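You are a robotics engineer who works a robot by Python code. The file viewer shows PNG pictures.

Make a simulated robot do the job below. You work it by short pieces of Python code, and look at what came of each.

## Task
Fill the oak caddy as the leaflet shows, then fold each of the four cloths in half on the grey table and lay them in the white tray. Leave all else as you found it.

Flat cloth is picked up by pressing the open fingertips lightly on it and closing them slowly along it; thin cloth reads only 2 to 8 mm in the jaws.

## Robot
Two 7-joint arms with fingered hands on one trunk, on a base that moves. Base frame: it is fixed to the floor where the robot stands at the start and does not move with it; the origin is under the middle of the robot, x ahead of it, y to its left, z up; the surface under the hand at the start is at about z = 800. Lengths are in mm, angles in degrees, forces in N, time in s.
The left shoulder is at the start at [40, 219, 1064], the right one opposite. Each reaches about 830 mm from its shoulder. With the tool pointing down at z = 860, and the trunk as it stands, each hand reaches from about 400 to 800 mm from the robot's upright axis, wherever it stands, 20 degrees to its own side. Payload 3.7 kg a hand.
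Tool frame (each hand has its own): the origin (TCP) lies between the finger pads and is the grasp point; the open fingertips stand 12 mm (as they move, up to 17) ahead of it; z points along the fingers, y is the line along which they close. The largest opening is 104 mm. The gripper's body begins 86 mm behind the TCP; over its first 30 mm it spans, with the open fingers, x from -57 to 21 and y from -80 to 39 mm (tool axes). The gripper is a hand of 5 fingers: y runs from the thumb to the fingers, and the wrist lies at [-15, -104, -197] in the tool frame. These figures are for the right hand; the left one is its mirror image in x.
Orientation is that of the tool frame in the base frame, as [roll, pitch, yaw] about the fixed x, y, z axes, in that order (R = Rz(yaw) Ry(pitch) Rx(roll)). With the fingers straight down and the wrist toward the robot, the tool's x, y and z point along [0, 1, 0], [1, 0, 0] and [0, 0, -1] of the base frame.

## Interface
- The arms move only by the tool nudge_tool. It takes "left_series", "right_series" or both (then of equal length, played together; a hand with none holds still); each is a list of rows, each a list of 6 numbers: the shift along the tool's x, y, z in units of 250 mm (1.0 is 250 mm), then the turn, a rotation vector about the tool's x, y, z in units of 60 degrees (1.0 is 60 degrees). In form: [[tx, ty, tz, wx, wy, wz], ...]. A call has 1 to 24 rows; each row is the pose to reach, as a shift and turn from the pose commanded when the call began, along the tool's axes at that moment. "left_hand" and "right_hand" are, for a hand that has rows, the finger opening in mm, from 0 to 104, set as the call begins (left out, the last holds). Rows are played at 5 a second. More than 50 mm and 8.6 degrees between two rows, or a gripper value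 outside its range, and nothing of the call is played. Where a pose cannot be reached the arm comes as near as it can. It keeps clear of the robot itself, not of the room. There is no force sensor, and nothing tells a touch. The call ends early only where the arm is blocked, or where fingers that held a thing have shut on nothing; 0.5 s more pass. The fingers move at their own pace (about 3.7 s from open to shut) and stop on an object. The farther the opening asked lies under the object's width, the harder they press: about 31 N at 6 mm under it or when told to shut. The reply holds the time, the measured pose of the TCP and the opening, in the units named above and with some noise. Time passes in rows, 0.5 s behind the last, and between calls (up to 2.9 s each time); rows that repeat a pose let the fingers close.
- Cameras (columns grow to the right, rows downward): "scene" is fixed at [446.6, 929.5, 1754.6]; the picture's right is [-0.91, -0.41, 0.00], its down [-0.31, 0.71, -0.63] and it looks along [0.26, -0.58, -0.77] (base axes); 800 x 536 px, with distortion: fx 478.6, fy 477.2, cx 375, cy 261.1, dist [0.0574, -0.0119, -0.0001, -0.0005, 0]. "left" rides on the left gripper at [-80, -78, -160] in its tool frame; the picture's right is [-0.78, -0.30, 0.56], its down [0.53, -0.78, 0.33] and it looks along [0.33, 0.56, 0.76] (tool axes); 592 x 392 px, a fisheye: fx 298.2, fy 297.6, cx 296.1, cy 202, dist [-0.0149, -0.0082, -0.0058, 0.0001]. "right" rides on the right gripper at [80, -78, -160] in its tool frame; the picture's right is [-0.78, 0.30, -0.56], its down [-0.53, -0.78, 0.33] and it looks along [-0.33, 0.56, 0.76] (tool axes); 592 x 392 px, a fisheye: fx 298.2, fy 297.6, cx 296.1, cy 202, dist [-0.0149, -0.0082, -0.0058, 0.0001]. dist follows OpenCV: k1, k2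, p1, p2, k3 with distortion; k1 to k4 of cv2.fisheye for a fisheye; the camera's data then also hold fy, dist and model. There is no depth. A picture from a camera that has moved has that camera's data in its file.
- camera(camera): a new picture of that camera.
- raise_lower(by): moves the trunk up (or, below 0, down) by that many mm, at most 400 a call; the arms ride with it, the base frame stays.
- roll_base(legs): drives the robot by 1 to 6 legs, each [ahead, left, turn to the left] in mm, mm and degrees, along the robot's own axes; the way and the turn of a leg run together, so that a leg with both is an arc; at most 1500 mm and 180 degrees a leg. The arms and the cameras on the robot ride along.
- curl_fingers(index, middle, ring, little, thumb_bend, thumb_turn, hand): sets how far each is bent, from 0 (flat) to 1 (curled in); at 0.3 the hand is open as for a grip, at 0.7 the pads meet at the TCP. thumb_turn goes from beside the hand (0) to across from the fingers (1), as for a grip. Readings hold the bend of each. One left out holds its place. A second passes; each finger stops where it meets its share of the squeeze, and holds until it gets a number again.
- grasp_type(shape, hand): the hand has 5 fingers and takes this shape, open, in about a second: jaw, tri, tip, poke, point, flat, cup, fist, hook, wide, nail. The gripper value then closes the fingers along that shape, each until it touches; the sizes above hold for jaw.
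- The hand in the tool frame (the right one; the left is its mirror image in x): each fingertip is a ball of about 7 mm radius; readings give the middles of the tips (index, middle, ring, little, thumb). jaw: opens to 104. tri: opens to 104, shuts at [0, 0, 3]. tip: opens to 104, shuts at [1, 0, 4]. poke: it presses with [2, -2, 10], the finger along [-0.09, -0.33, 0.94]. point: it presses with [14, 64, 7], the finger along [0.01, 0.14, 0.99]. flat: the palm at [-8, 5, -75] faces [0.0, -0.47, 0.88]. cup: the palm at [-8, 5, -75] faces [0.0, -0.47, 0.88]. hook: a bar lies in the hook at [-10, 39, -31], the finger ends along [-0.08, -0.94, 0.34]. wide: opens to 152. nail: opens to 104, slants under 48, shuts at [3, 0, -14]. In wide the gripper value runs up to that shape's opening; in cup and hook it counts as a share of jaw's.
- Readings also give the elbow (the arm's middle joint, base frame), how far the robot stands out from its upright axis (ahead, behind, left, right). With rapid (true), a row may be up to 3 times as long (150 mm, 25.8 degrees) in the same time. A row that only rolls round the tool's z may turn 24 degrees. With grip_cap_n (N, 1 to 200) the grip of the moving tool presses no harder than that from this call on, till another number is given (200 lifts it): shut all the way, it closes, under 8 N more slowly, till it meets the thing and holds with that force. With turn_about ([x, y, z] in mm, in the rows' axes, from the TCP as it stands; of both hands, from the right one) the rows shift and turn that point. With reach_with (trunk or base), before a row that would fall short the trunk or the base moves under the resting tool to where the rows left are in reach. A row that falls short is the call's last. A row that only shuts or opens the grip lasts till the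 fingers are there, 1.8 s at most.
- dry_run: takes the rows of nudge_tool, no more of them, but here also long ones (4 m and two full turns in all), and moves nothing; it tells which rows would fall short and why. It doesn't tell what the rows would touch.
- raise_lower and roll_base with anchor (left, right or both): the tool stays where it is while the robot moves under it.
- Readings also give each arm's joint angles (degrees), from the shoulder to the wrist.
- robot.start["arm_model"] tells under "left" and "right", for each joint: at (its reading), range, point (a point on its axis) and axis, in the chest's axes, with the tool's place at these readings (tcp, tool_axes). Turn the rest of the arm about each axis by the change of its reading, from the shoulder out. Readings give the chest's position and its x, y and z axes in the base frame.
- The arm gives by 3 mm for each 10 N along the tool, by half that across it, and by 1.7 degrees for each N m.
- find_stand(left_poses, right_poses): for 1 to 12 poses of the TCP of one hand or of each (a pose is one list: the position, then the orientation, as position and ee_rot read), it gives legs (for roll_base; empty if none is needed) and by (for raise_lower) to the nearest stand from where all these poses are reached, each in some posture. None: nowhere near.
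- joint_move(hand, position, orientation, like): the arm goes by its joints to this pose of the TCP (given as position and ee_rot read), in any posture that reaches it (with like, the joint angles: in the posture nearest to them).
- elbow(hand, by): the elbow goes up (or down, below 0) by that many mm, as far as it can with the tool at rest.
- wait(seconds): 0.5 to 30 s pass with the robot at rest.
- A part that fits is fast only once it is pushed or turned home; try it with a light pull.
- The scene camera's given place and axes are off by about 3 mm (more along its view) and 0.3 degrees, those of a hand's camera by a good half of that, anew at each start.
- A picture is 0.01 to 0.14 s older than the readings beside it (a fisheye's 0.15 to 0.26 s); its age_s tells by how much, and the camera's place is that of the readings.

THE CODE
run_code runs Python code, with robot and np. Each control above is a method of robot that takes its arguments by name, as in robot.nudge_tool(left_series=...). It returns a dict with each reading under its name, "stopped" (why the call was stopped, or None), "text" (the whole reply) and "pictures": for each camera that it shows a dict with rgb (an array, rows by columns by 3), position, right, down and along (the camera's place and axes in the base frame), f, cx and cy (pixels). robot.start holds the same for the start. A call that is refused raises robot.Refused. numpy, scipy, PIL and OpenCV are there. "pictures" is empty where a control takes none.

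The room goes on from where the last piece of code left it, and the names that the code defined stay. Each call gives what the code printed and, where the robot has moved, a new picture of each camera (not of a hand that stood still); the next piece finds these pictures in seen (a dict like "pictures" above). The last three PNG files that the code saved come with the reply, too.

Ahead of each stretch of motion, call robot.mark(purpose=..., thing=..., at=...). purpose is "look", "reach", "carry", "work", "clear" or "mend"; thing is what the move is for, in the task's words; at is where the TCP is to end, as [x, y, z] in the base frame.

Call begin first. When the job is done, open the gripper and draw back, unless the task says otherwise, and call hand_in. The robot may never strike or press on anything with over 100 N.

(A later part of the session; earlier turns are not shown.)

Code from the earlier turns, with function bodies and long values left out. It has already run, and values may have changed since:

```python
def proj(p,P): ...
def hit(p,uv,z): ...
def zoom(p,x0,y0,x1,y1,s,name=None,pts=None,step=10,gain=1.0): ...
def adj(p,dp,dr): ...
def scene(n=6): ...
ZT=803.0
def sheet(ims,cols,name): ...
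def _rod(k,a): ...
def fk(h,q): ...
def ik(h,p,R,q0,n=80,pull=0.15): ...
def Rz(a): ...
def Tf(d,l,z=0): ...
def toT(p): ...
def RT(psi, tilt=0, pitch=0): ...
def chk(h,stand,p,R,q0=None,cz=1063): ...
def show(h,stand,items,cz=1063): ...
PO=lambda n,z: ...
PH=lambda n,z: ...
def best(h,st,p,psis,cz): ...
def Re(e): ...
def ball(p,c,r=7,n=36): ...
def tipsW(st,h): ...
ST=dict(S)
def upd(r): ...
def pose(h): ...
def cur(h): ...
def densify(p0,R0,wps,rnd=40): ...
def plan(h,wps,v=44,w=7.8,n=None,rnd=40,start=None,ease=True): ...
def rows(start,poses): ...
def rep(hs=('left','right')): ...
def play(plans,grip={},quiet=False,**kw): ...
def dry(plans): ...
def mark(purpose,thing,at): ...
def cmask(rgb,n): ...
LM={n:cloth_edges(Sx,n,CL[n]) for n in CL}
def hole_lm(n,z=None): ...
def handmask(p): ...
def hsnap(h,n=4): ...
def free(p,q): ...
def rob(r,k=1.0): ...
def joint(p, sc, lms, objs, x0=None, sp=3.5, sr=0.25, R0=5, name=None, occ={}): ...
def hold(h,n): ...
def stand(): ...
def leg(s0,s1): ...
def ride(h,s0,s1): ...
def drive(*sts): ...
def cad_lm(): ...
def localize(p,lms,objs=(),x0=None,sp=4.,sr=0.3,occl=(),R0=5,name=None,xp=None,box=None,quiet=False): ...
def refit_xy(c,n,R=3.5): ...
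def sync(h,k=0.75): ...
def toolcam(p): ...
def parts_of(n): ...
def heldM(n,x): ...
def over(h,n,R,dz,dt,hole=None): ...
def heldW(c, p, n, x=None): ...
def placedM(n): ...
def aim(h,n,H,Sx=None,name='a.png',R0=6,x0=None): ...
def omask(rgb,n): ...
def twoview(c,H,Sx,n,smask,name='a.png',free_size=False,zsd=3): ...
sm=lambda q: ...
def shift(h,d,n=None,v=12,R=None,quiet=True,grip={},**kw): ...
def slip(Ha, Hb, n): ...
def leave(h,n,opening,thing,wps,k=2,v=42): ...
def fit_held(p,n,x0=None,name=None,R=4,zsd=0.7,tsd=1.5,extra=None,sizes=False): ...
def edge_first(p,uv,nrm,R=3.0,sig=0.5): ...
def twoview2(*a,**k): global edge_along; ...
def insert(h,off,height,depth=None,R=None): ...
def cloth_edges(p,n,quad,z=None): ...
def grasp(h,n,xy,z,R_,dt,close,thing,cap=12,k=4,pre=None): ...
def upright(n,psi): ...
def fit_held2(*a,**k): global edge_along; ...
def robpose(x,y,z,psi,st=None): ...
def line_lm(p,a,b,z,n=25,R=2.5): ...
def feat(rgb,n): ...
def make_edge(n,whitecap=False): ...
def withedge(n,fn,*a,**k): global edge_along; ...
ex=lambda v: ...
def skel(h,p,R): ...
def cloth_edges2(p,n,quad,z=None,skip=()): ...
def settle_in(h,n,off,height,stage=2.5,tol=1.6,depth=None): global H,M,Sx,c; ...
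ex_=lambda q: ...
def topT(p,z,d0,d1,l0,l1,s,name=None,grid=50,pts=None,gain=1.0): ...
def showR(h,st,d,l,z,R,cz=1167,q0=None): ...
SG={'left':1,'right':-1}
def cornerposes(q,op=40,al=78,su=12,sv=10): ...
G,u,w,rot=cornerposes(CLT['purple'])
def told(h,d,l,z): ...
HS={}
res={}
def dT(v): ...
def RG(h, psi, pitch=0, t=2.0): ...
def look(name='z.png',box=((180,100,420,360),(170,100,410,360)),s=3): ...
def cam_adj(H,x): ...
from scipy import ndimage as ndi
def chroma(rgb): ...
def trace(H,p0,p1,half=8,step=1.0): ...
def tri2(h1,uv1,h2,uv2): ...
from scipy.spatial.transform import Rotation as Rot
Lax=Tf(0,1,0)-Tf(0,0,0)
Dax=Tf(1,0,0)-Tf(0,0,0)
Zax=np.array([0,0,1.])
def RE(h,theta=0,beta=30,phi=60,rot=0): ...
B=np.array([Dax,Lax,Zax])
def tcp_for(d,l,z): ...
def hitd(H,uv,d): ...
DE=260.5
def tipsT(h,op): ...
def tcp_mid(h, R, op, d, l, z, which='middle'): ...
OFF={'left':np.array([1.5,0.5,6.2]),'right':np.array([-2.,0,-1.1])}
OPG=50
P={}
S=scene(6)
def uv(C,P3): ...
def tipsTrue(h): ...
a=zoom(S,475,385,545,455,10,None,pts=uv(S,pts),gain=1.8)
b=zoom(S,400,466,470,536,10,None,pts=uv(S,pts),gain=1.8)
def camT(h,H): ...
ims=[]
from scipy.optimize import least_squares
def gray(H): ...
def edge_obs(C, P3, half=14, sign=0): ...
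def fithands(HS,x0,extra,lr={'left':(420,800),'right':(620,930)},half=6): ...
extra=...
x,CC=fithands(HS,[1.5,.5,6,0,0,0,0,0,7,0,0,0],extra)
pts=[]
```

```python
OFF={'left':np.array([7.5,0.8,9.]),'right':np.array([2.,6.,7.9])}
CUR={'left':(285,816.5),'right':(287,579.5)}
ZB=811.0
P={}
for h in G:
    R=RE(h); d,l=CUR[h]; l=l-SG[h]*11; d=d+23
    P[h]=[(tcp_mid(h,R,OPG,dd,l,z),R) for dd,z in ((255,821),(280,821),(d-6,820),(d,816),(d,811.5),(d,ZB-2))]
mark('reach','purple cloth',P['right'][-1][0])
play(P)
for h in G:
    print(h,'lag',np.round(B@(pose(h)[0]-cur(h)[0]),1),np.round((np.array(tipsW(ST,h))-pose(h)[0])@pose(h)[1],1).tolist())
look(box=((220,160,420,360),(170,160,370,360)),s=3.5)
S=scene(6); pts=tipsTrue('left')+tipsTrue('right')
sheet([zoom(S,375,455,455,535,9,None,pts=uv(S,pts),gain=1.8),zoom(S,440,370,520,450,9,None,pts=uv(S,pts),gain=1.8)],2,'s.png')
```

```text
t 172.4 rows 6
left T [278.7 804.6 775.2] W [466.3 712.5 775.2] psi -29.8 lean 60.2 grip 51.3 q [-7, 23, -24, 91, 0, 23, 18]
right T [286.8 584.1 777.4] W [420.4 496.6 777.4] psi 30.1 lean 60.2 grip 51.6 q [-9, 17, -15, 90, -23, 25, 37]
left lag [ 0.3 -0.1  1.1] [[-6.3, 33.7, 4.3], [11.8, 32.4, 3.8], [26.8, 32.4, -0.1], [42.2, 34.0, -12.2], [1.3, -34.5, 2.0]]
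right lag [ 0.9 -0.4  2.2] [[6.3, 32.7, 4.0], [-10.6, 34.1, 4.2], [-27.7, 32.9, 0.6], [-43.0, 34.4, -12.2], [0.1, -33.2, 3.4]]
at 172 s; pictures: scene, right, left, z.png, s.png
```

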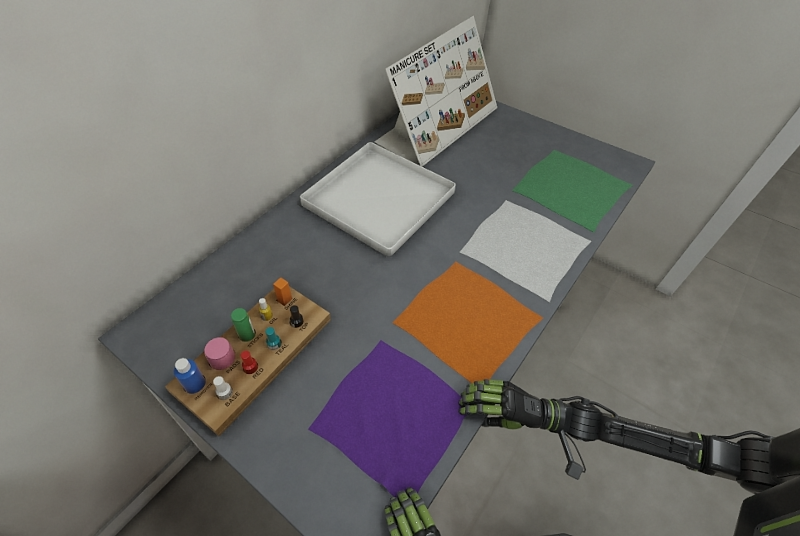

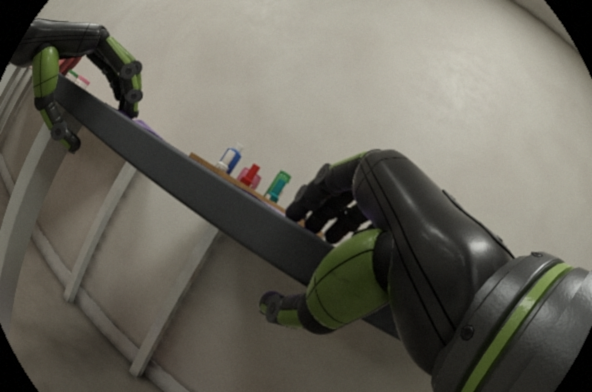

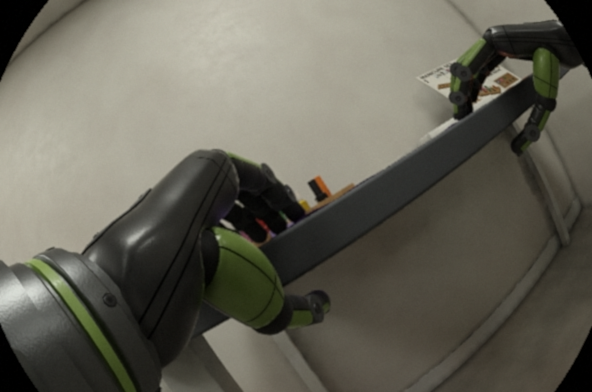

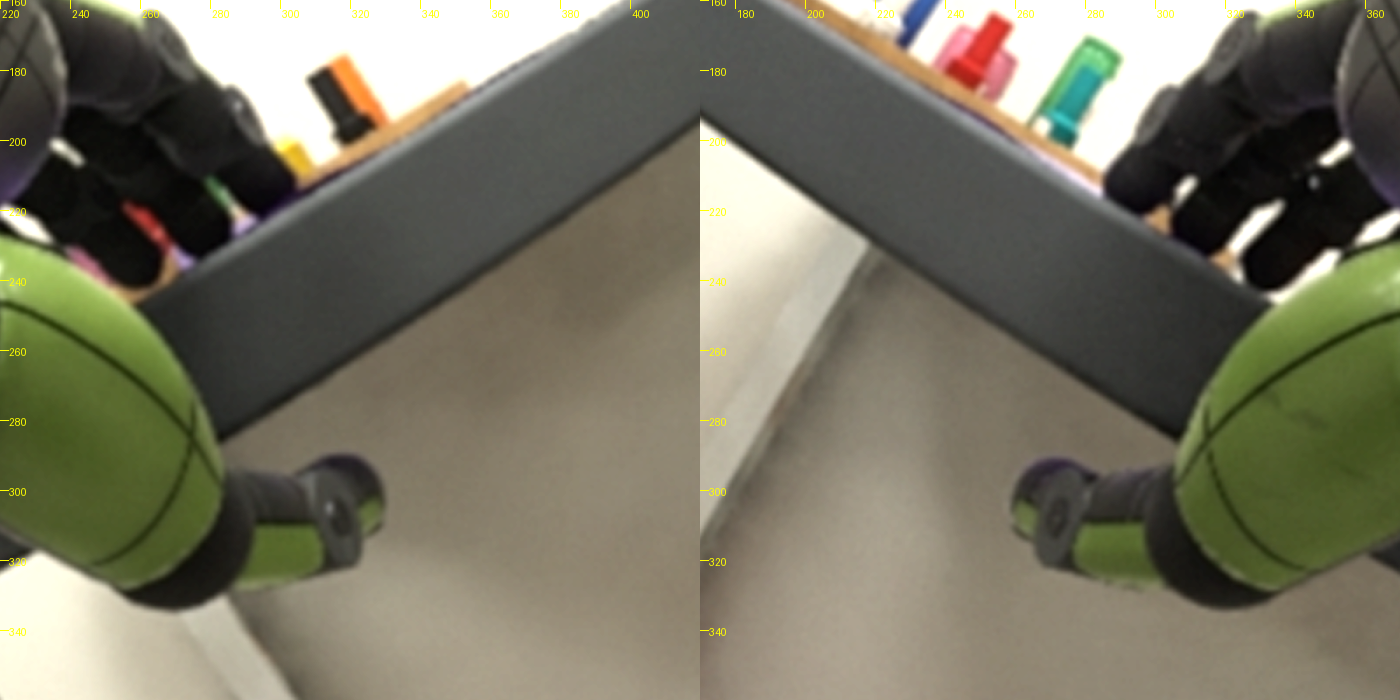

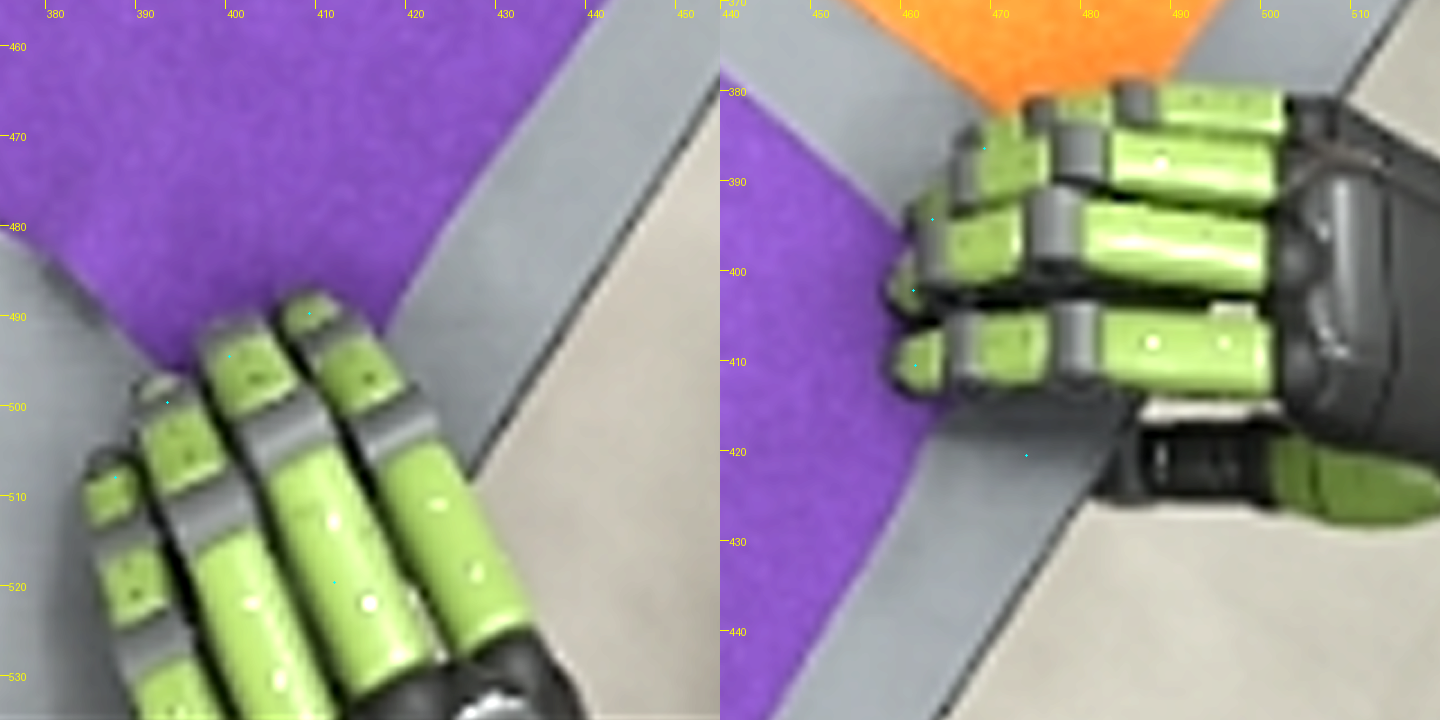

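```python
P={}
for h in G:
    R=RE(h); d,l=CUR[h]; l=l-SG[h]*11; d=d+23
    z=ZB-2+(0.6 if h=='right' else 0)
    P[h]=[(tcp_mid(h,R,OPG,d+(263.5-d)*f,l,z),R) for f in (0.12,0.35,0.62,0.86,1)]
mark('work','purple cloth',P['right'][-1][0])
play(P)
for h in G:
    print(h,'lag',np.round(B@(pose(h)[0]-cur(h)[0]),1),np.round([toT(t) for t in tipsTrue(h)],1).tolist())
look(box=((220,160,420,360),(170,160,370,360)),s=3.5)
S=scene(6); topT(S,ZT,180,550,520,880,2.5,'top.png',gain=1.8)
```

```text
t 173.8 rows 5
left T [234.  804.2 774.6] W [422.9 723.  774.6] psi -29.8 lean 60.1 grip 49.5 q [-15, 23, -22, 97, 0, 24, 15]
right T [240.4 584.2 776.9] W [375.5 508.  776.9] psi 30.2 lean 60.0 grip 49.5 q [-17, 17, -14, 97, -23, 26, 34]
left lag [ 0.2 -0.5  0.5] [[254.8, 790.4, 808.6], [263.4, 804.3, 808.9], [268.9, 820.3, 811.6], [268.3, 838.5, 819.0], [229.2, 811.7, 753.7]]
right lag [ 1.1 -0.3  1.1] [[256.1, 605.0, 809.6], [264.5, 590.8, 810.3], [271.0, 574.7, 813.0], [269.6, 556.3, 820.8], [230.6, 583.4, 754.3]]
at 174 s; pictures: scene, right, left, z.png, top.png
```

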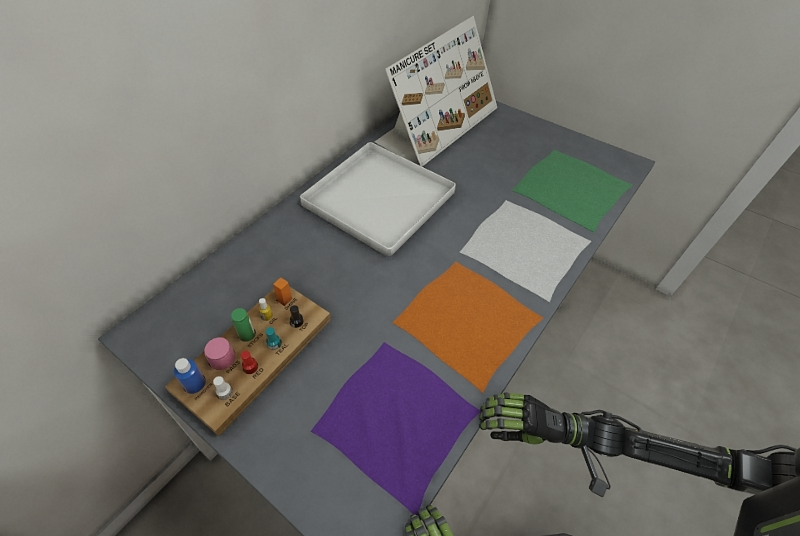

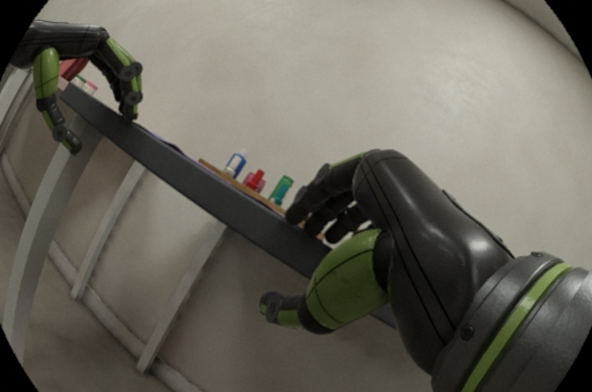

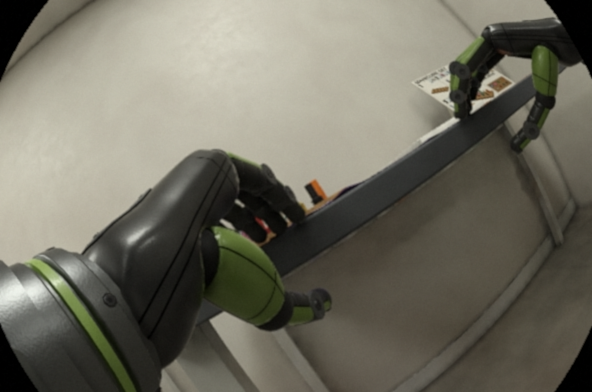

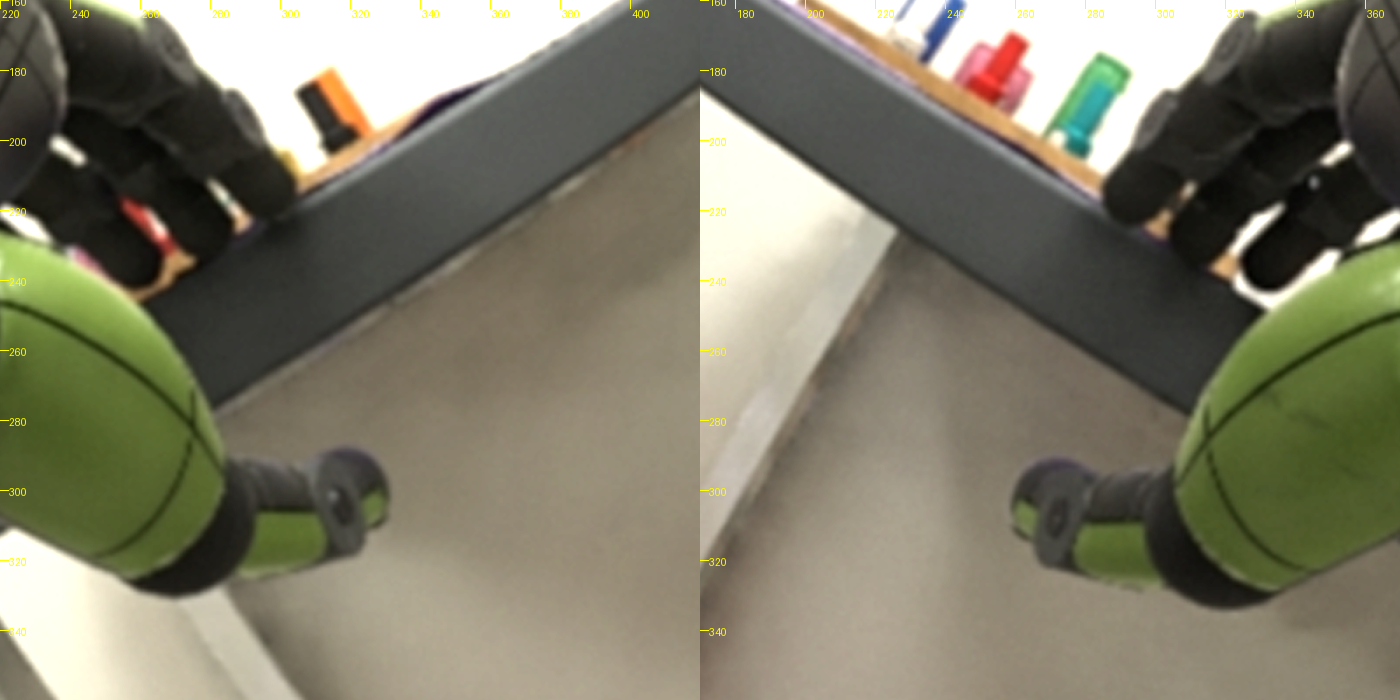

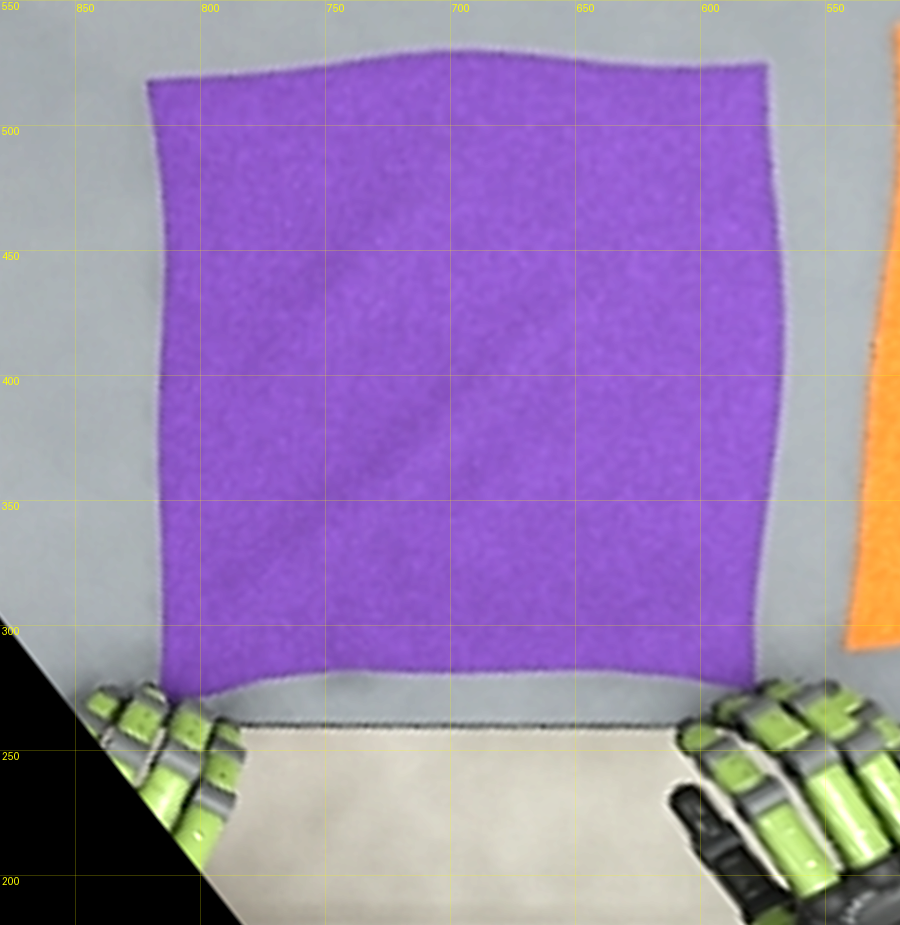

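```python
CUR={'left':(272,816),'right':(277.5,579)}
P={}
for h in G:
    R=RE(h); d,l=CUR[h]; l0=l-SG[h]*11; l=l-SG[h]*14; d=d+25
    z=ZB-4.5+(0.8 if h=='right' else 0)
    P[h]=[(tcp_mid(h,R,OPG,dd,ll,zz),R) for dd,ll,zz in ((263.5,l0,816),(275,l,820),(d-3,l,818),(d,l,812),(d,l,z))]
    P[h]+=[(tcp_mid(h,R,OPG,d-3*i,l,z),R) for i in range(0,6)]
mark('mend','purple cloth',P['right'][-1][0])
play(P)
for h in G:
    print(h,'lag',np.round(B@(pose(h)[0]-cur(h)[0]),1),np.round([toT(t) for t in tipsTrue(h)],1).tolist())
look(box=((220,160,420,360),(170,160,370,360)),s=3.5)
S=scene(6); topT(S,ZT,180,550,520,880,2.5,'top.png',gain=1.8)
```

```text
! left off by [ 1.9 -1.2  3. ] 0.5 deg
  ! right off by [ 3.4 -0.2  4.4] 0.4 deg
t 176.5 rows 11
left T [254.5 800.6 774.6] W [441.9 714.5 774.6] psi -29.6 lean 60.5 grip 50.1 q [-12, 23, -23, 94, 0, 24, 16]
right T [266.7 587.6 777.9] W [401.8 504.9 777.9] psi 30.1 lean 60.4 grip 50.4 q [-12, 17, -15, 93, -22, 25, 35]
left lag [ 2.2 -0.6  3. ] [[276.0, 786.0, 810.7], [284.8, 800.8, 809.8], [289.2, 816.8, 811.8], [288.5, 835.0, 819.1], [249.8, 808.0, 753.6]]
right lag [3.3 0.6 4.4] [[282.5, 608.9, 811.0], [291.9, 594.3, 812.3], [297.1, 578.0, 814.1], [295.8, 559.6, 821.7], [257.0, 586.9, 755.3]]
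at 176 s; pictures: scene, right, left, z.png, top.png
```

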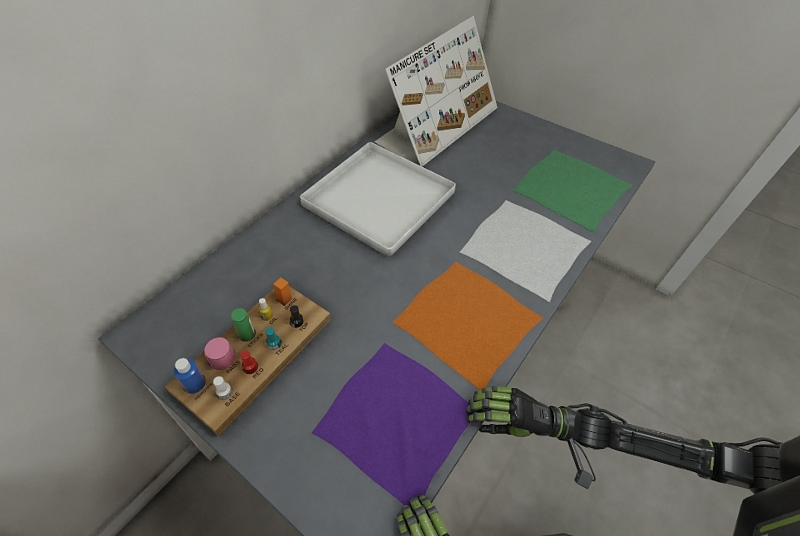

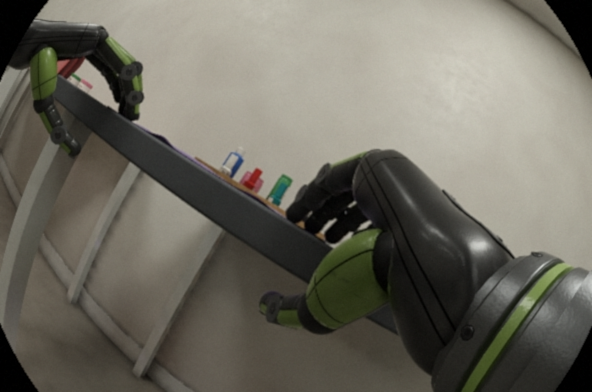

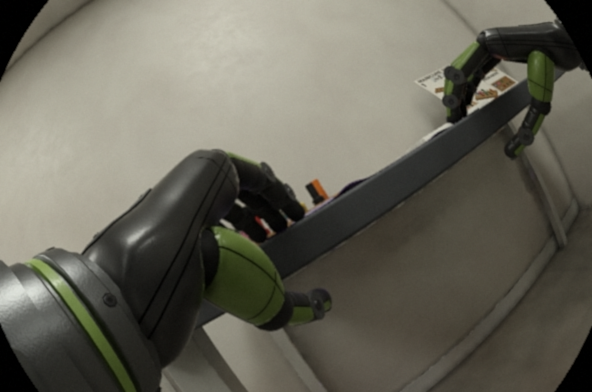

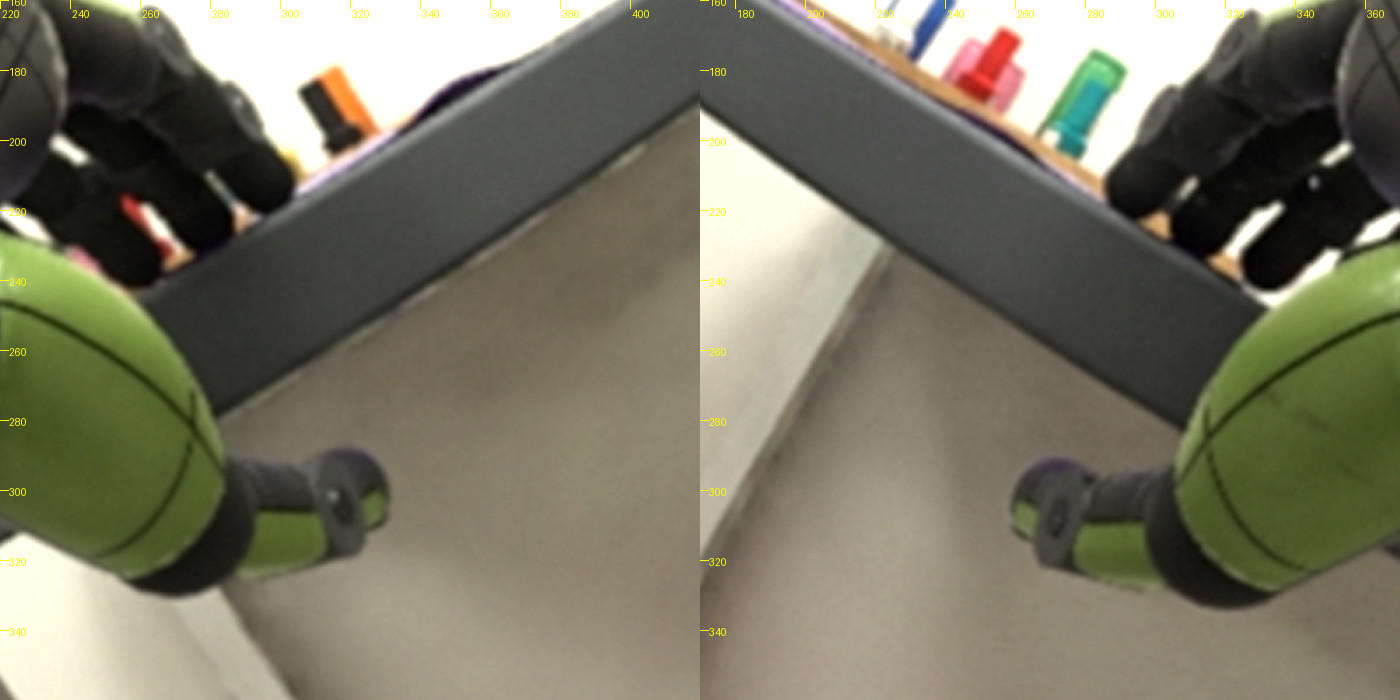

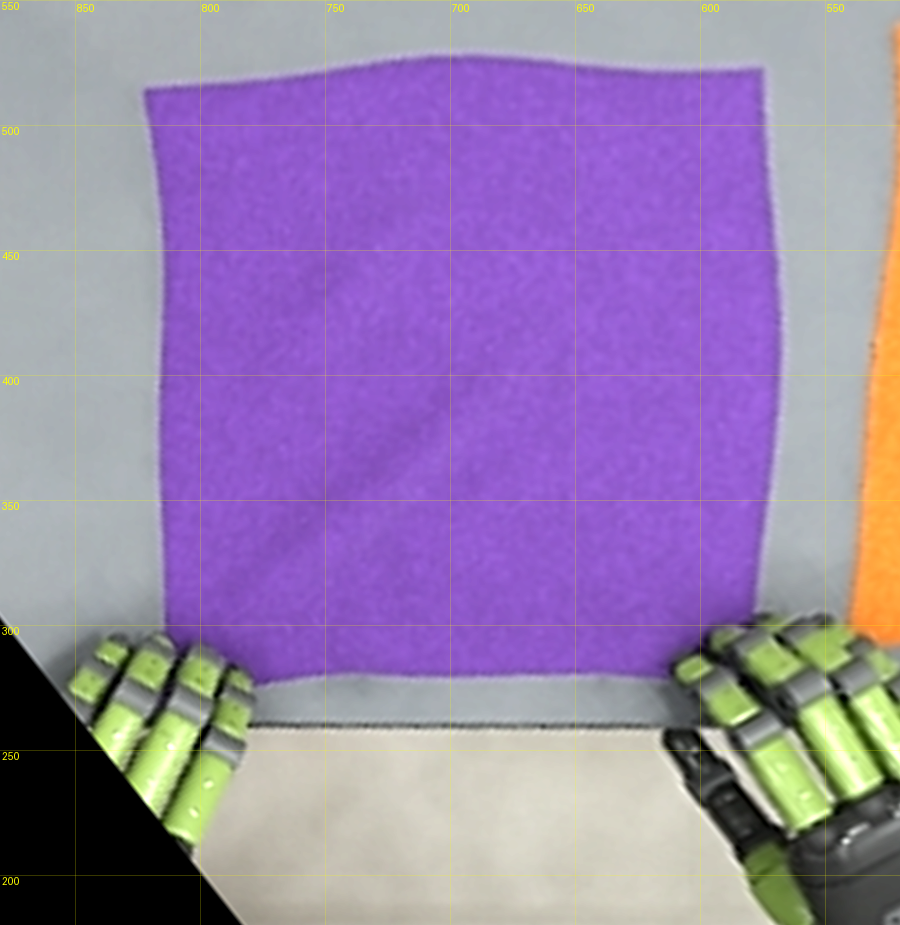

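```python
def farcorners(S,n='purple'):
    m=cmask(S['rgb'],n); return m
CUR={'left':(268,815),'right':(275,579)}
ZTOLD={'left':775.4,'right':778.1}
P={}
for h in G:
    R=RE(h); d,l=CUR[h]; l=l-SG[h]*14; d=d+26
    p0=tcp_mid(h,R,OPG,d,l,810); p0[2]=ZTOLD[h]
    pc=cur(h)[0]
    a=pc.copy()+Dax*3; a[2]=ZTOLD[h]+5
    P[h]=[(a,R),(p0+Zax*5-Dax*2,R),(p0+Zax*1.5,R),(p0,R)]+[(p0-Dax*4*i,R) for i in range(1,5)]
mark('mend','purple cloth',P['right'][-1][0])
play(P)
for h in G:
    print(h,'lag',np.round(B@(pose(h)[0]-cur(h)[0]),1),np.round([toT(t) for t in tipsTrue(h)],1).tolist())
look(box=((220,160,420,360),(170,160,370,360)),s=3.5)
S=scene(6); topT(S,ZT,180,550,520,880,2.5,'top.png',gain=1.8)
```

```text
t 179.3 rows 8
left T [248.  799.7 775.4] W [435.4 715.2 775.4] psi -29.8 lean 60.1 grip 50.1 q [-13, 23, -23, 95, 0, 23, 15]
right T [261.1 586.  778.8] W [396.  504.7 778.8] psi 30.2 lean 59.9 grip 50.4 q [-13, 18, -15, 94, -22, 24, 35]
left lag [-0.3 -0.6  0. ] [[269.7, 785.4, 809.9], [278.4, 799.7, 810.5], [282.9, 815.7, 812.4], [282.3, 833.9, 819.8], [243.2, 807.2, 754.5]]
right lag [ 0.2 -1.   0.7] [[277.2, 606.2, 814.0], [284.7, 592.4, 813.3], [291.7, 576.5, 814.9], [290.4, 558.1, 822.7], [251.2, 585.2, 756.3]]
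at 179 s; pictures: scene, right, left, z.png, top.png
```

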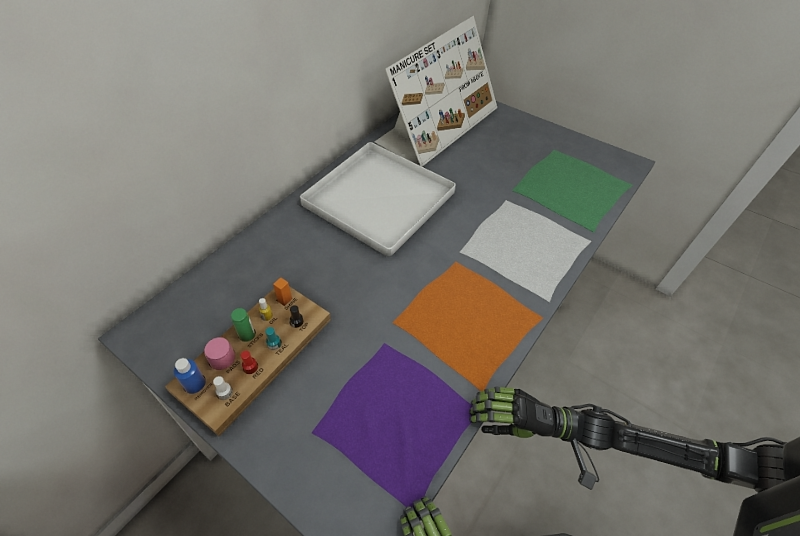

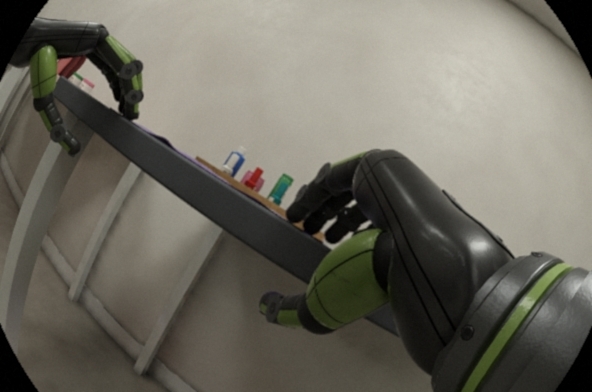

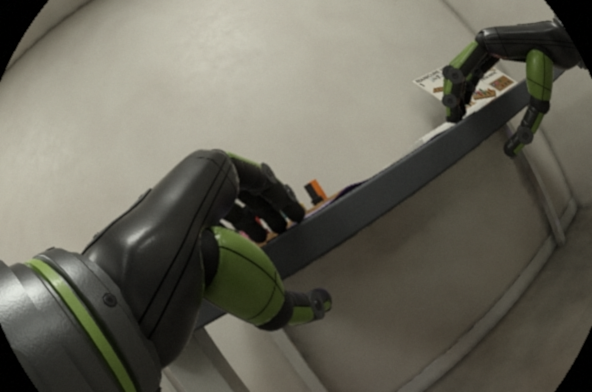

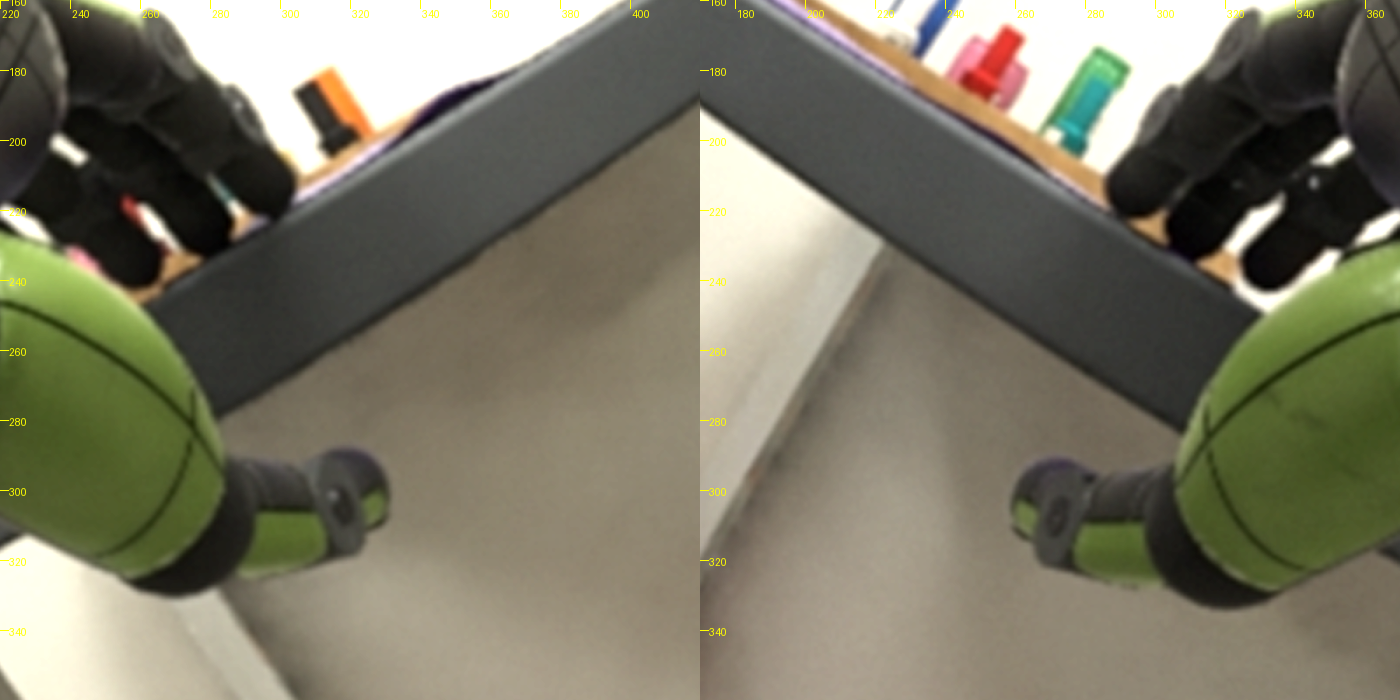

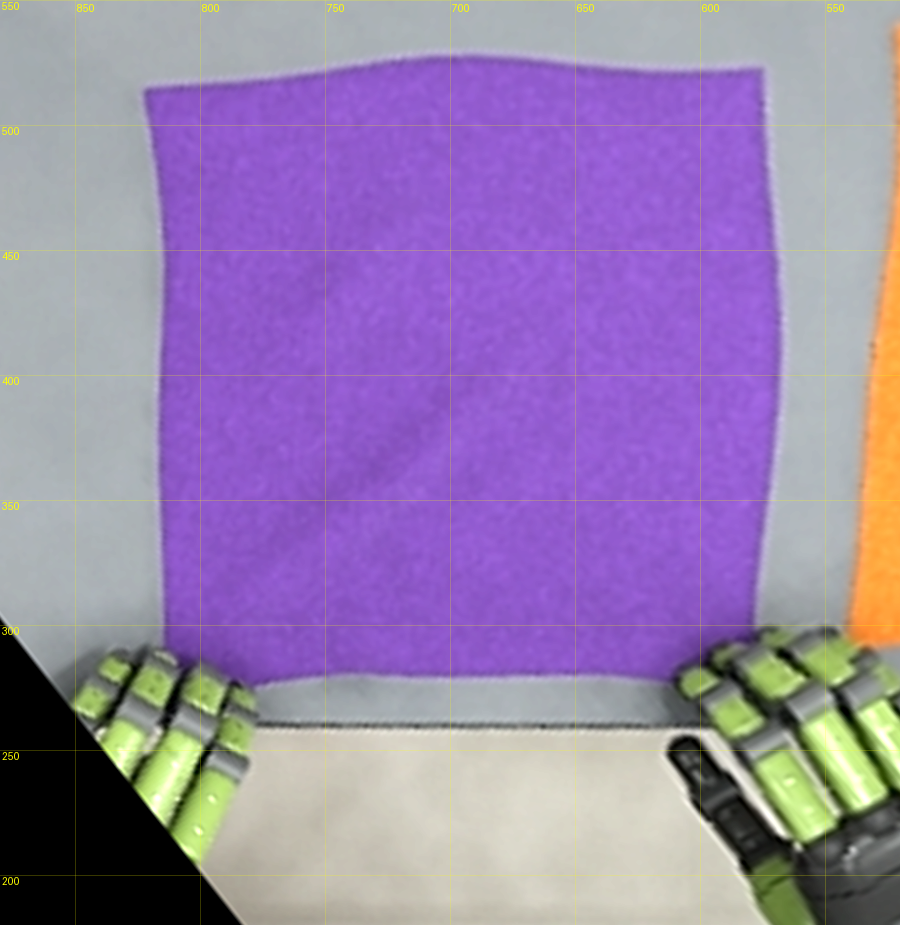

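```python
hsnap('left',1); Hl=hsnap('left',8)
C=camT('left',Hl)
p,R=pose('right'); p=p+B.T@OFF['right']
zoom(C,420,0,592,170,6,'z.png',gain=1.8)
def ontool(C,px,p,R,x):
    o=np.array(C['position']); q=hit(C,px,o[2]+50)
    if (q-o)@np.array(C['along'])<0: q=hit(C,px,o[2]-50)
    a=R.T@(o-p); b=R.T@(q-o); t=(x-a[0])/b[0]; return a+t*b
mid=R@tipsT('right',50)['middle']
for px in ((527,62),(529,85),(531,97),(527,108),(520,122),(512,131),(505,143),(515,52),(500,48)):
    for x in (0,12):
        t=ontool(C,px,p,R,x); print(px,x,np.round(t),np.round(B@(R@t-mid)),end=' | ')
    print()
```

```text
(527, 62) 0 [  0. -19. -81.] [-91. -40.  -2.] | (527, 62) 12 [ 12. -19. -80.] [-97. -29.  -2.] | 
(529, 85) 0 [  0. -28. -62.] [-80. -34. -19.] | (529, 85) 12 [ 12. -28. -61.] [-86. -23. -19.] | 
(531, 97) 0 [  0. -34. -52.] [-76. -31. -29.] | (531, 97) 12 [ 12. -33. -52.] [-82. -21. -28.] | 
(527, 108) 0 [  0. -34. -41.] [-67. -26. -35.] | (527, 108) 12 [ 12. -33. -41.] [-74. -16. -34.] | 
(520, 122) 0 [  0. -33. -25.] [-55. -19. -42.] | (520, 122) 12 [ 12. -32. -26.] [-62.  -9. -41.] | 
(512, 131) 0 [  0. -29. -13.] [-44. -13. -44.] | (512, 131) 12 [ 12. -29. -15.] [-52.  -3. -43.] | 
(505, 143) 0 [  0. -28.   1.] [-33.  -7. -50.] | (505, 143) 12 [ 12. -27.  -1.] [-41.   3. -49.] | 
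(515, 52) 0 [  0.  -5. -84.] [-88. -38.  12.] | (515, 52) 12 [ 12.  -6. -83.] [-93. -27.  11.] | 
(500, 48) 0 [  0.  10. -81.] [-79. -33.  23.] | (500, 48) 12 [ 12.   9. -80.] [-85. -22.  22.] |
at 179 s; pictures: z.png
```

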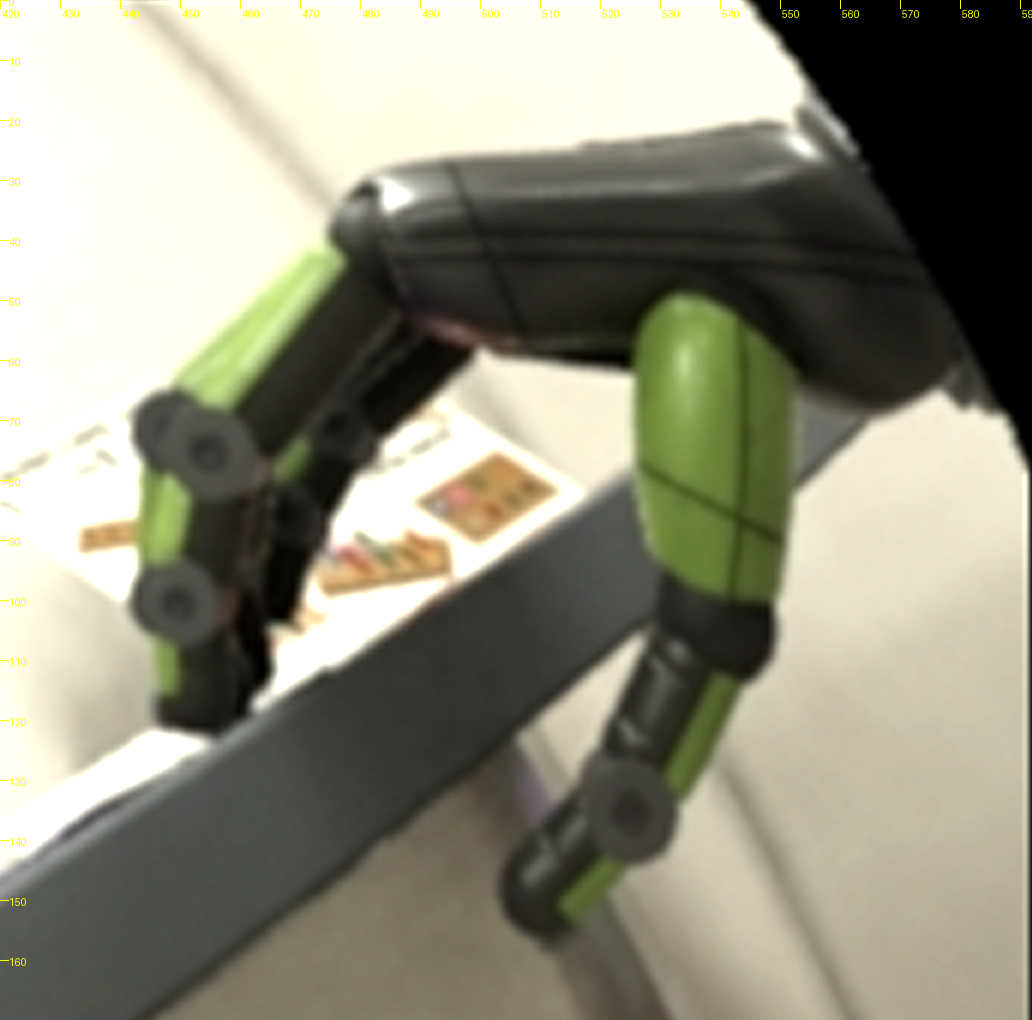

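```python
def RF(h,phi,beta=30,rot=0): return RT(rot-SG[h]*beta,0,-phi)
CUR={'left':(268,816),'right':(275,576)}
P={}
for h in G:
    l=CUR[h][1]; l0=toT(tipsTrue(h)[1]); l1=l-SG[h]*24; d1={'left':368,'right':385}[h]
    rows=[]
    for f,phi,dd,z in ((0,55,0,818),(.1,47,2,824),(.2,39,5,829),(.3,31,9,833),(.45,23,15,836),(.6,15,27,837),(.75,8,48,836),(.9,3,None,832),(1,0,'e',826)):
        d=l0[0]+dd if not(dd is None or dd=='e') else (d1-18 if dd is None else d1)
        R=RF(h,phi); rows.append((tcp_mid(h,R,OPG,d,l0[1]+(l1-l0[1])*f,z),R))
    P[h]=rows
    print(h,np.round([toT(p+B.T@OFF[h]+R@tipsT(h,OPG)['thumb']) for p,R in rows]).tolist())
dry(P)
mark('mend','purple cloth',P['right'][-1][0])
play(P)
for h in G:
    hsnap(h,1); HS[h]=hsnap(h,4)
    res[h]=localize(HS[h],[LM['caddy'],LM['orange']],name=f'loc_{h}.png',x0=np.r_[B.T@OFF[h],0,0,0])
    print(dT(res[h][2]))
```

```text
left [[240.0, 809.0, 766.0], [236.0, 812.0, 778.0], [234.0, 814.0, 789.0], [234.0, 816.0, 801.0], [236.0, 817.0, 812.0], [246.0, 817.0, 821.0], [265.0, 816.0, 828.0], [289.0, 815.0, 830.0], [307.0, 815.0, 827.0]]
right [[246.0, 583.0, 766.0], [242.0, 580.0, 778.0], [240.0, 578.0, 789.0], [240.0, 576.0, 801.0], [242.0, 575.0, 812.0], [252.0, 575.0, 821.0], [272.0, 576.0, 828.0], [306.0, 577.0, 830.0], [324.0, 577.0, 827.0]]
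Traceback (most recent call last):
  File "code112", line 12, in <module>
    dry(P)
    ~~~^^^
  File "code16", line 68, in dry
    idx=np.unique(np.linspace(0,len(v)-1,min(24,len(v))).round().astype(int)); a[h+'_series']=rows(cur(h),[v[i] for i in idx])
                                                                                              ~~~~^^^^^^^^^^^^^^^^^^^^^^^^^^^^
TypeError: 'list' object is not callable
at 179 s; pictures: none, as the robot has not moved
```

```python
def rows(start,poses):
    p0,R0=start
    return [list(map(float,np.r_[R0.T@(p-p0)/250, np.degrees(Rot.from_matrix(R0.T@R).as_rotvec())/60])) for p,R in poses]
import types
def names(c):
    s=set(c.co_names)
    for k in c.co_consts:
        if isinstance(k,types.CodeType): s|=names(k)
    return s
import dis
def gl(c):
    s={i.argval for i in dis.get_instructions(c) if i.opname=='LOAD_GLOBAL'}
    for k in c.co_consts:
        if isinstance(k,types.CodeType): s|=gl(k)
    return s
for fn in ('play','dry','plan','drive','scene','hsnap','localize','topT','zoom','rep','cur','pose','stand','RT','Tf','toT','hit','proj','adj','tipsW','showR','cmask','cloth_edges2','mark','upd','sheet','hold','shift','sync'):
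    print(fn,{k:type(globals()[k]).__name__ for k in gl(globals()[fn].__code__) if k in globals() and not isinstance(globals()[k],(types.FunctionType,types.ModuleType))})
print([ (i.opname,i.argval) for i in dis.get_instructions(play) if i.opname in('LOAD_GLOBAL','LOAD_CONST')][:80])
```

```text
play {'Rot': 'type', 'ST': 'dict', 'CMD': 'dict', 'robot': 'Robot'}
dry {'robot': 'Robot'}
plan {'Slerp': 'type', 'Rot': 'type'}
drive {'ST': 'dict', 'CMD': 'dict', 'robot': 'Robot'}
scene {'SC_dr': 'ndarray', 'SC_dp': 'ndarray'}
hsnap {'ST': 'dict'}
localize {'Rot': 'type', 'LM': 'dict', 'MODEL': 'dict', 'OBJ': 'dict'}
topT {'TH': 'float'}
zoom {}
rep {'ST': 'dict', 'TH': 'float'}
cur {'CMD': 'dict'}
pose {'ST': 'dict'}
stand {'TH': 'float', 'ST': 'dict'}
RT {'TH': 'float', 'Rot': 'type'}
Tf {'TH': 'float'}
toT {'TH': 'float'}
hit {}
proj {}
adj {'Rot': 'type'}
tipsW {}
showR {'TH': 'float'}
cmask {}
cloth_edges2 {'ZT': 'float'}
mark {'robot': 'Robot'}
upd {'ST': 'dict'}
sheet {}
hold {}
shift {}
sync {'CMD': 'dict', 'Rot': 'type'}
[('LOAD_GLOBAL', 'max'), ('LOAD_CONST', <code object <genexpr> at 0x7fe44cd43230, file "code16", line 52>), ('LOAD_CONST', -1), ('LOAD_GLOBAL', 'len'), ('LOAD_CONST', 23), ('LOAD_CONST', 24), ('LOAD_CONST', 1), ('LOAD_GLOBAL', 'range'), ('LOAD_CONST', 0), ('LOAD_CONST', '_series'), ('LOAD_GLOBAL', 'rows'), ('LOAD_GLOBAL', 'cur'), ('LOAD_CONST', 0), ('LOAD_CONST', '_hand'), ('LOAD_GLOBAL', 'float'), ('LOAD_GLOBAL', 'upd'), ('LOAD_GLOBAL', 'robot'), ('LOAD_CONST', ()), ('LOAD_CONST', -1), ('LOAD_GLOBAL', 'CMD'), ('LOAD_GLOBAL', 'pose'), ('LOAD_GLOBAL', 'np'), ('LOAD_GLOBAL', 'CMD'), ('LOAD_CONST', 0), ('LOAD_GLOBAL', 'np'), ('LOAD_GLOBAL', 'Rot'), ('LOAD_GLOBAL', 'CMD'), ('LOAD_CONST', 1), ('LOAD_CONST', 2.5), ('LOAD_CONST', 1.2), ('LOAD_GLOBAL', 'print'),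 ('LOAD_CONST', '  !'), ('LOAD_CONST', 'off by'), ('LOAD_GLOBAL', 'CMD'), ('LOAD_CONST', 0), ('LOAD_CONST', '%.1f deg'), ('LOAD_CONST', 'stopped'), ('LOAD_GLOBAL', 'print'), ('LOAD_CONST', 'STOPPED'), ('LOAD_CONST', 'stopped'), ('LOAD_GLOBAL', 'print'), ('LOAD_CONST', 'text'), ('LOAD_GLOBAL', 'CMD'), ('LOAD_GLOBAL', 'rep'), ('LOAD_GLOBAL', 'RuntimeError'), ('LOAD_CONST', 'stopped'), ('LOAD_GLOBAL', 'print'), ('LOAD_CONST', 't'), ('LOAD_GLOBAL', 'ST'), ('LOAD_CONST', 'clock'), ('LOAD_CONST', 'rows'), ('LOAD_GLOBAL', 'rep')]
at 179 s; pictures: none, as the robot has not moved
```

```python
dry(P)
for h in G:
    p,R=P[h][-1]; print(h,np.round([p+R@v for v in tipsT(h,OPG).values()]).tolist())
```

```text
every row is in reach
left fingertips at the last pose, as now bent (base frame): [[530.0, 667.0, 817.0], [543.0, 678.0, 817.0], [553.0, 691.0, 821.0], [565.0, 700.0, 833.0], [488.0, 717.0, 818.0]]
right fingertips at the last pose, as now bent (base frame): [[512.0, 499.0, 818.0], [517.0, 484.0, 818.0], [522.0, 466.0, 822.0], [528.0, 452.0, 834.0], [451.0, 475.0, 819.0]]
left [[531.0, 667.0, 816.0], [542.0, 680.0, 817.0], [554.0, 692.0, 821.0], [488.0, 717.0, 818.0]]
right [[512.0, 499.0, 818.0], [516.0, 483.0, 818.0], [521.0, 466.0, 822.0], [451.0, 476.0, 819.0]]
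at 179 s; pictures: scene
```

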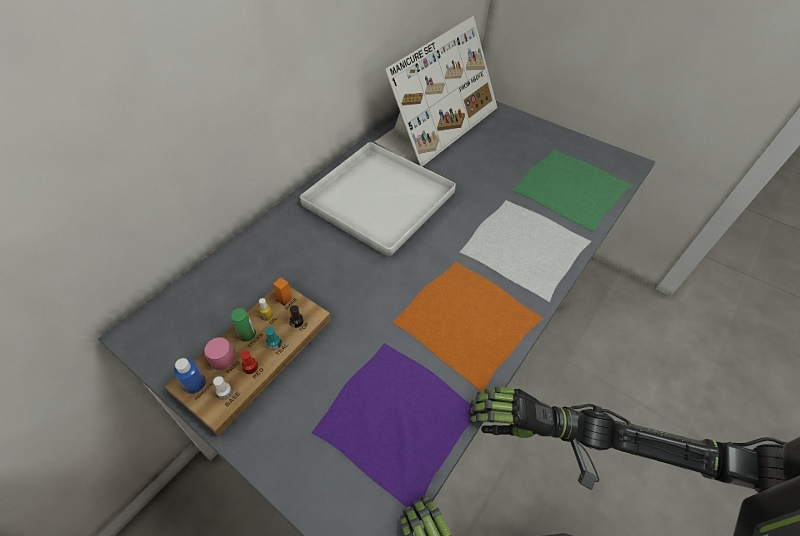

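```python
mark('mend','purple cloth',P['right'][-1][0])
play(P)
for h in G:
    hsnap(h,1); HS[h]=hsnap(h,4)
    res[h]=localize(HS[h],['caddy','orange'],name=f'loc_{h}.png',x0=np.r_[B.T@OFF[h]*0.7,0,0,0])
    print(dT(res[h][2]), np.round((np.array(tipsW(ST,h))-pose(h)[0])@pose(h)[1],1).tolist())
```

```text
t 182.2 rows 9
left T [327.5 797.3 819.6] W [511.9 693.5 819.6] psi -30.2 lean 0.1 grip 49.8 q [34, 27, -41, 101, 35, -72, 14]
right T [350.6 587.4 821.6] W [483.1 484.3 821.6] psi 30.1 lean 0.2 grip 50.1 q [49, 36, -61, 96, 44, -60, 23]
loc [2.65, -0.58, 9.09, -0.24, -0.02, 0.39] n 119 med 0.26 px tcp true-told [ 2.7 -0.5  9.1]
[2.7 0.2 9.1] [[-6.1, 32.0, 4.5], [10.8, 31.3, 3.8], [26.8, 32.4, -0.1], [42.2, 34.0, -12.2], [-0.3, -32.9, 2.7]]
loc [0.0, 1.14, -1.12, 0.03, 0.15, 0.24] n 49 med 0.16 px tcp true-told [-0.2  1.6 -1.4]
[-0.6  1.5 -1.4] [[5.4, 31.5, 4.0], [-11.2, 32.2, 3.9], [-27.7, 32.9, 0.6], [-43.0, 34.4, -12.2], [0.1, -33.2, 3.4]]
at 182 s; pictures: scene, right, left, loc_left.png, loc_right.png
```

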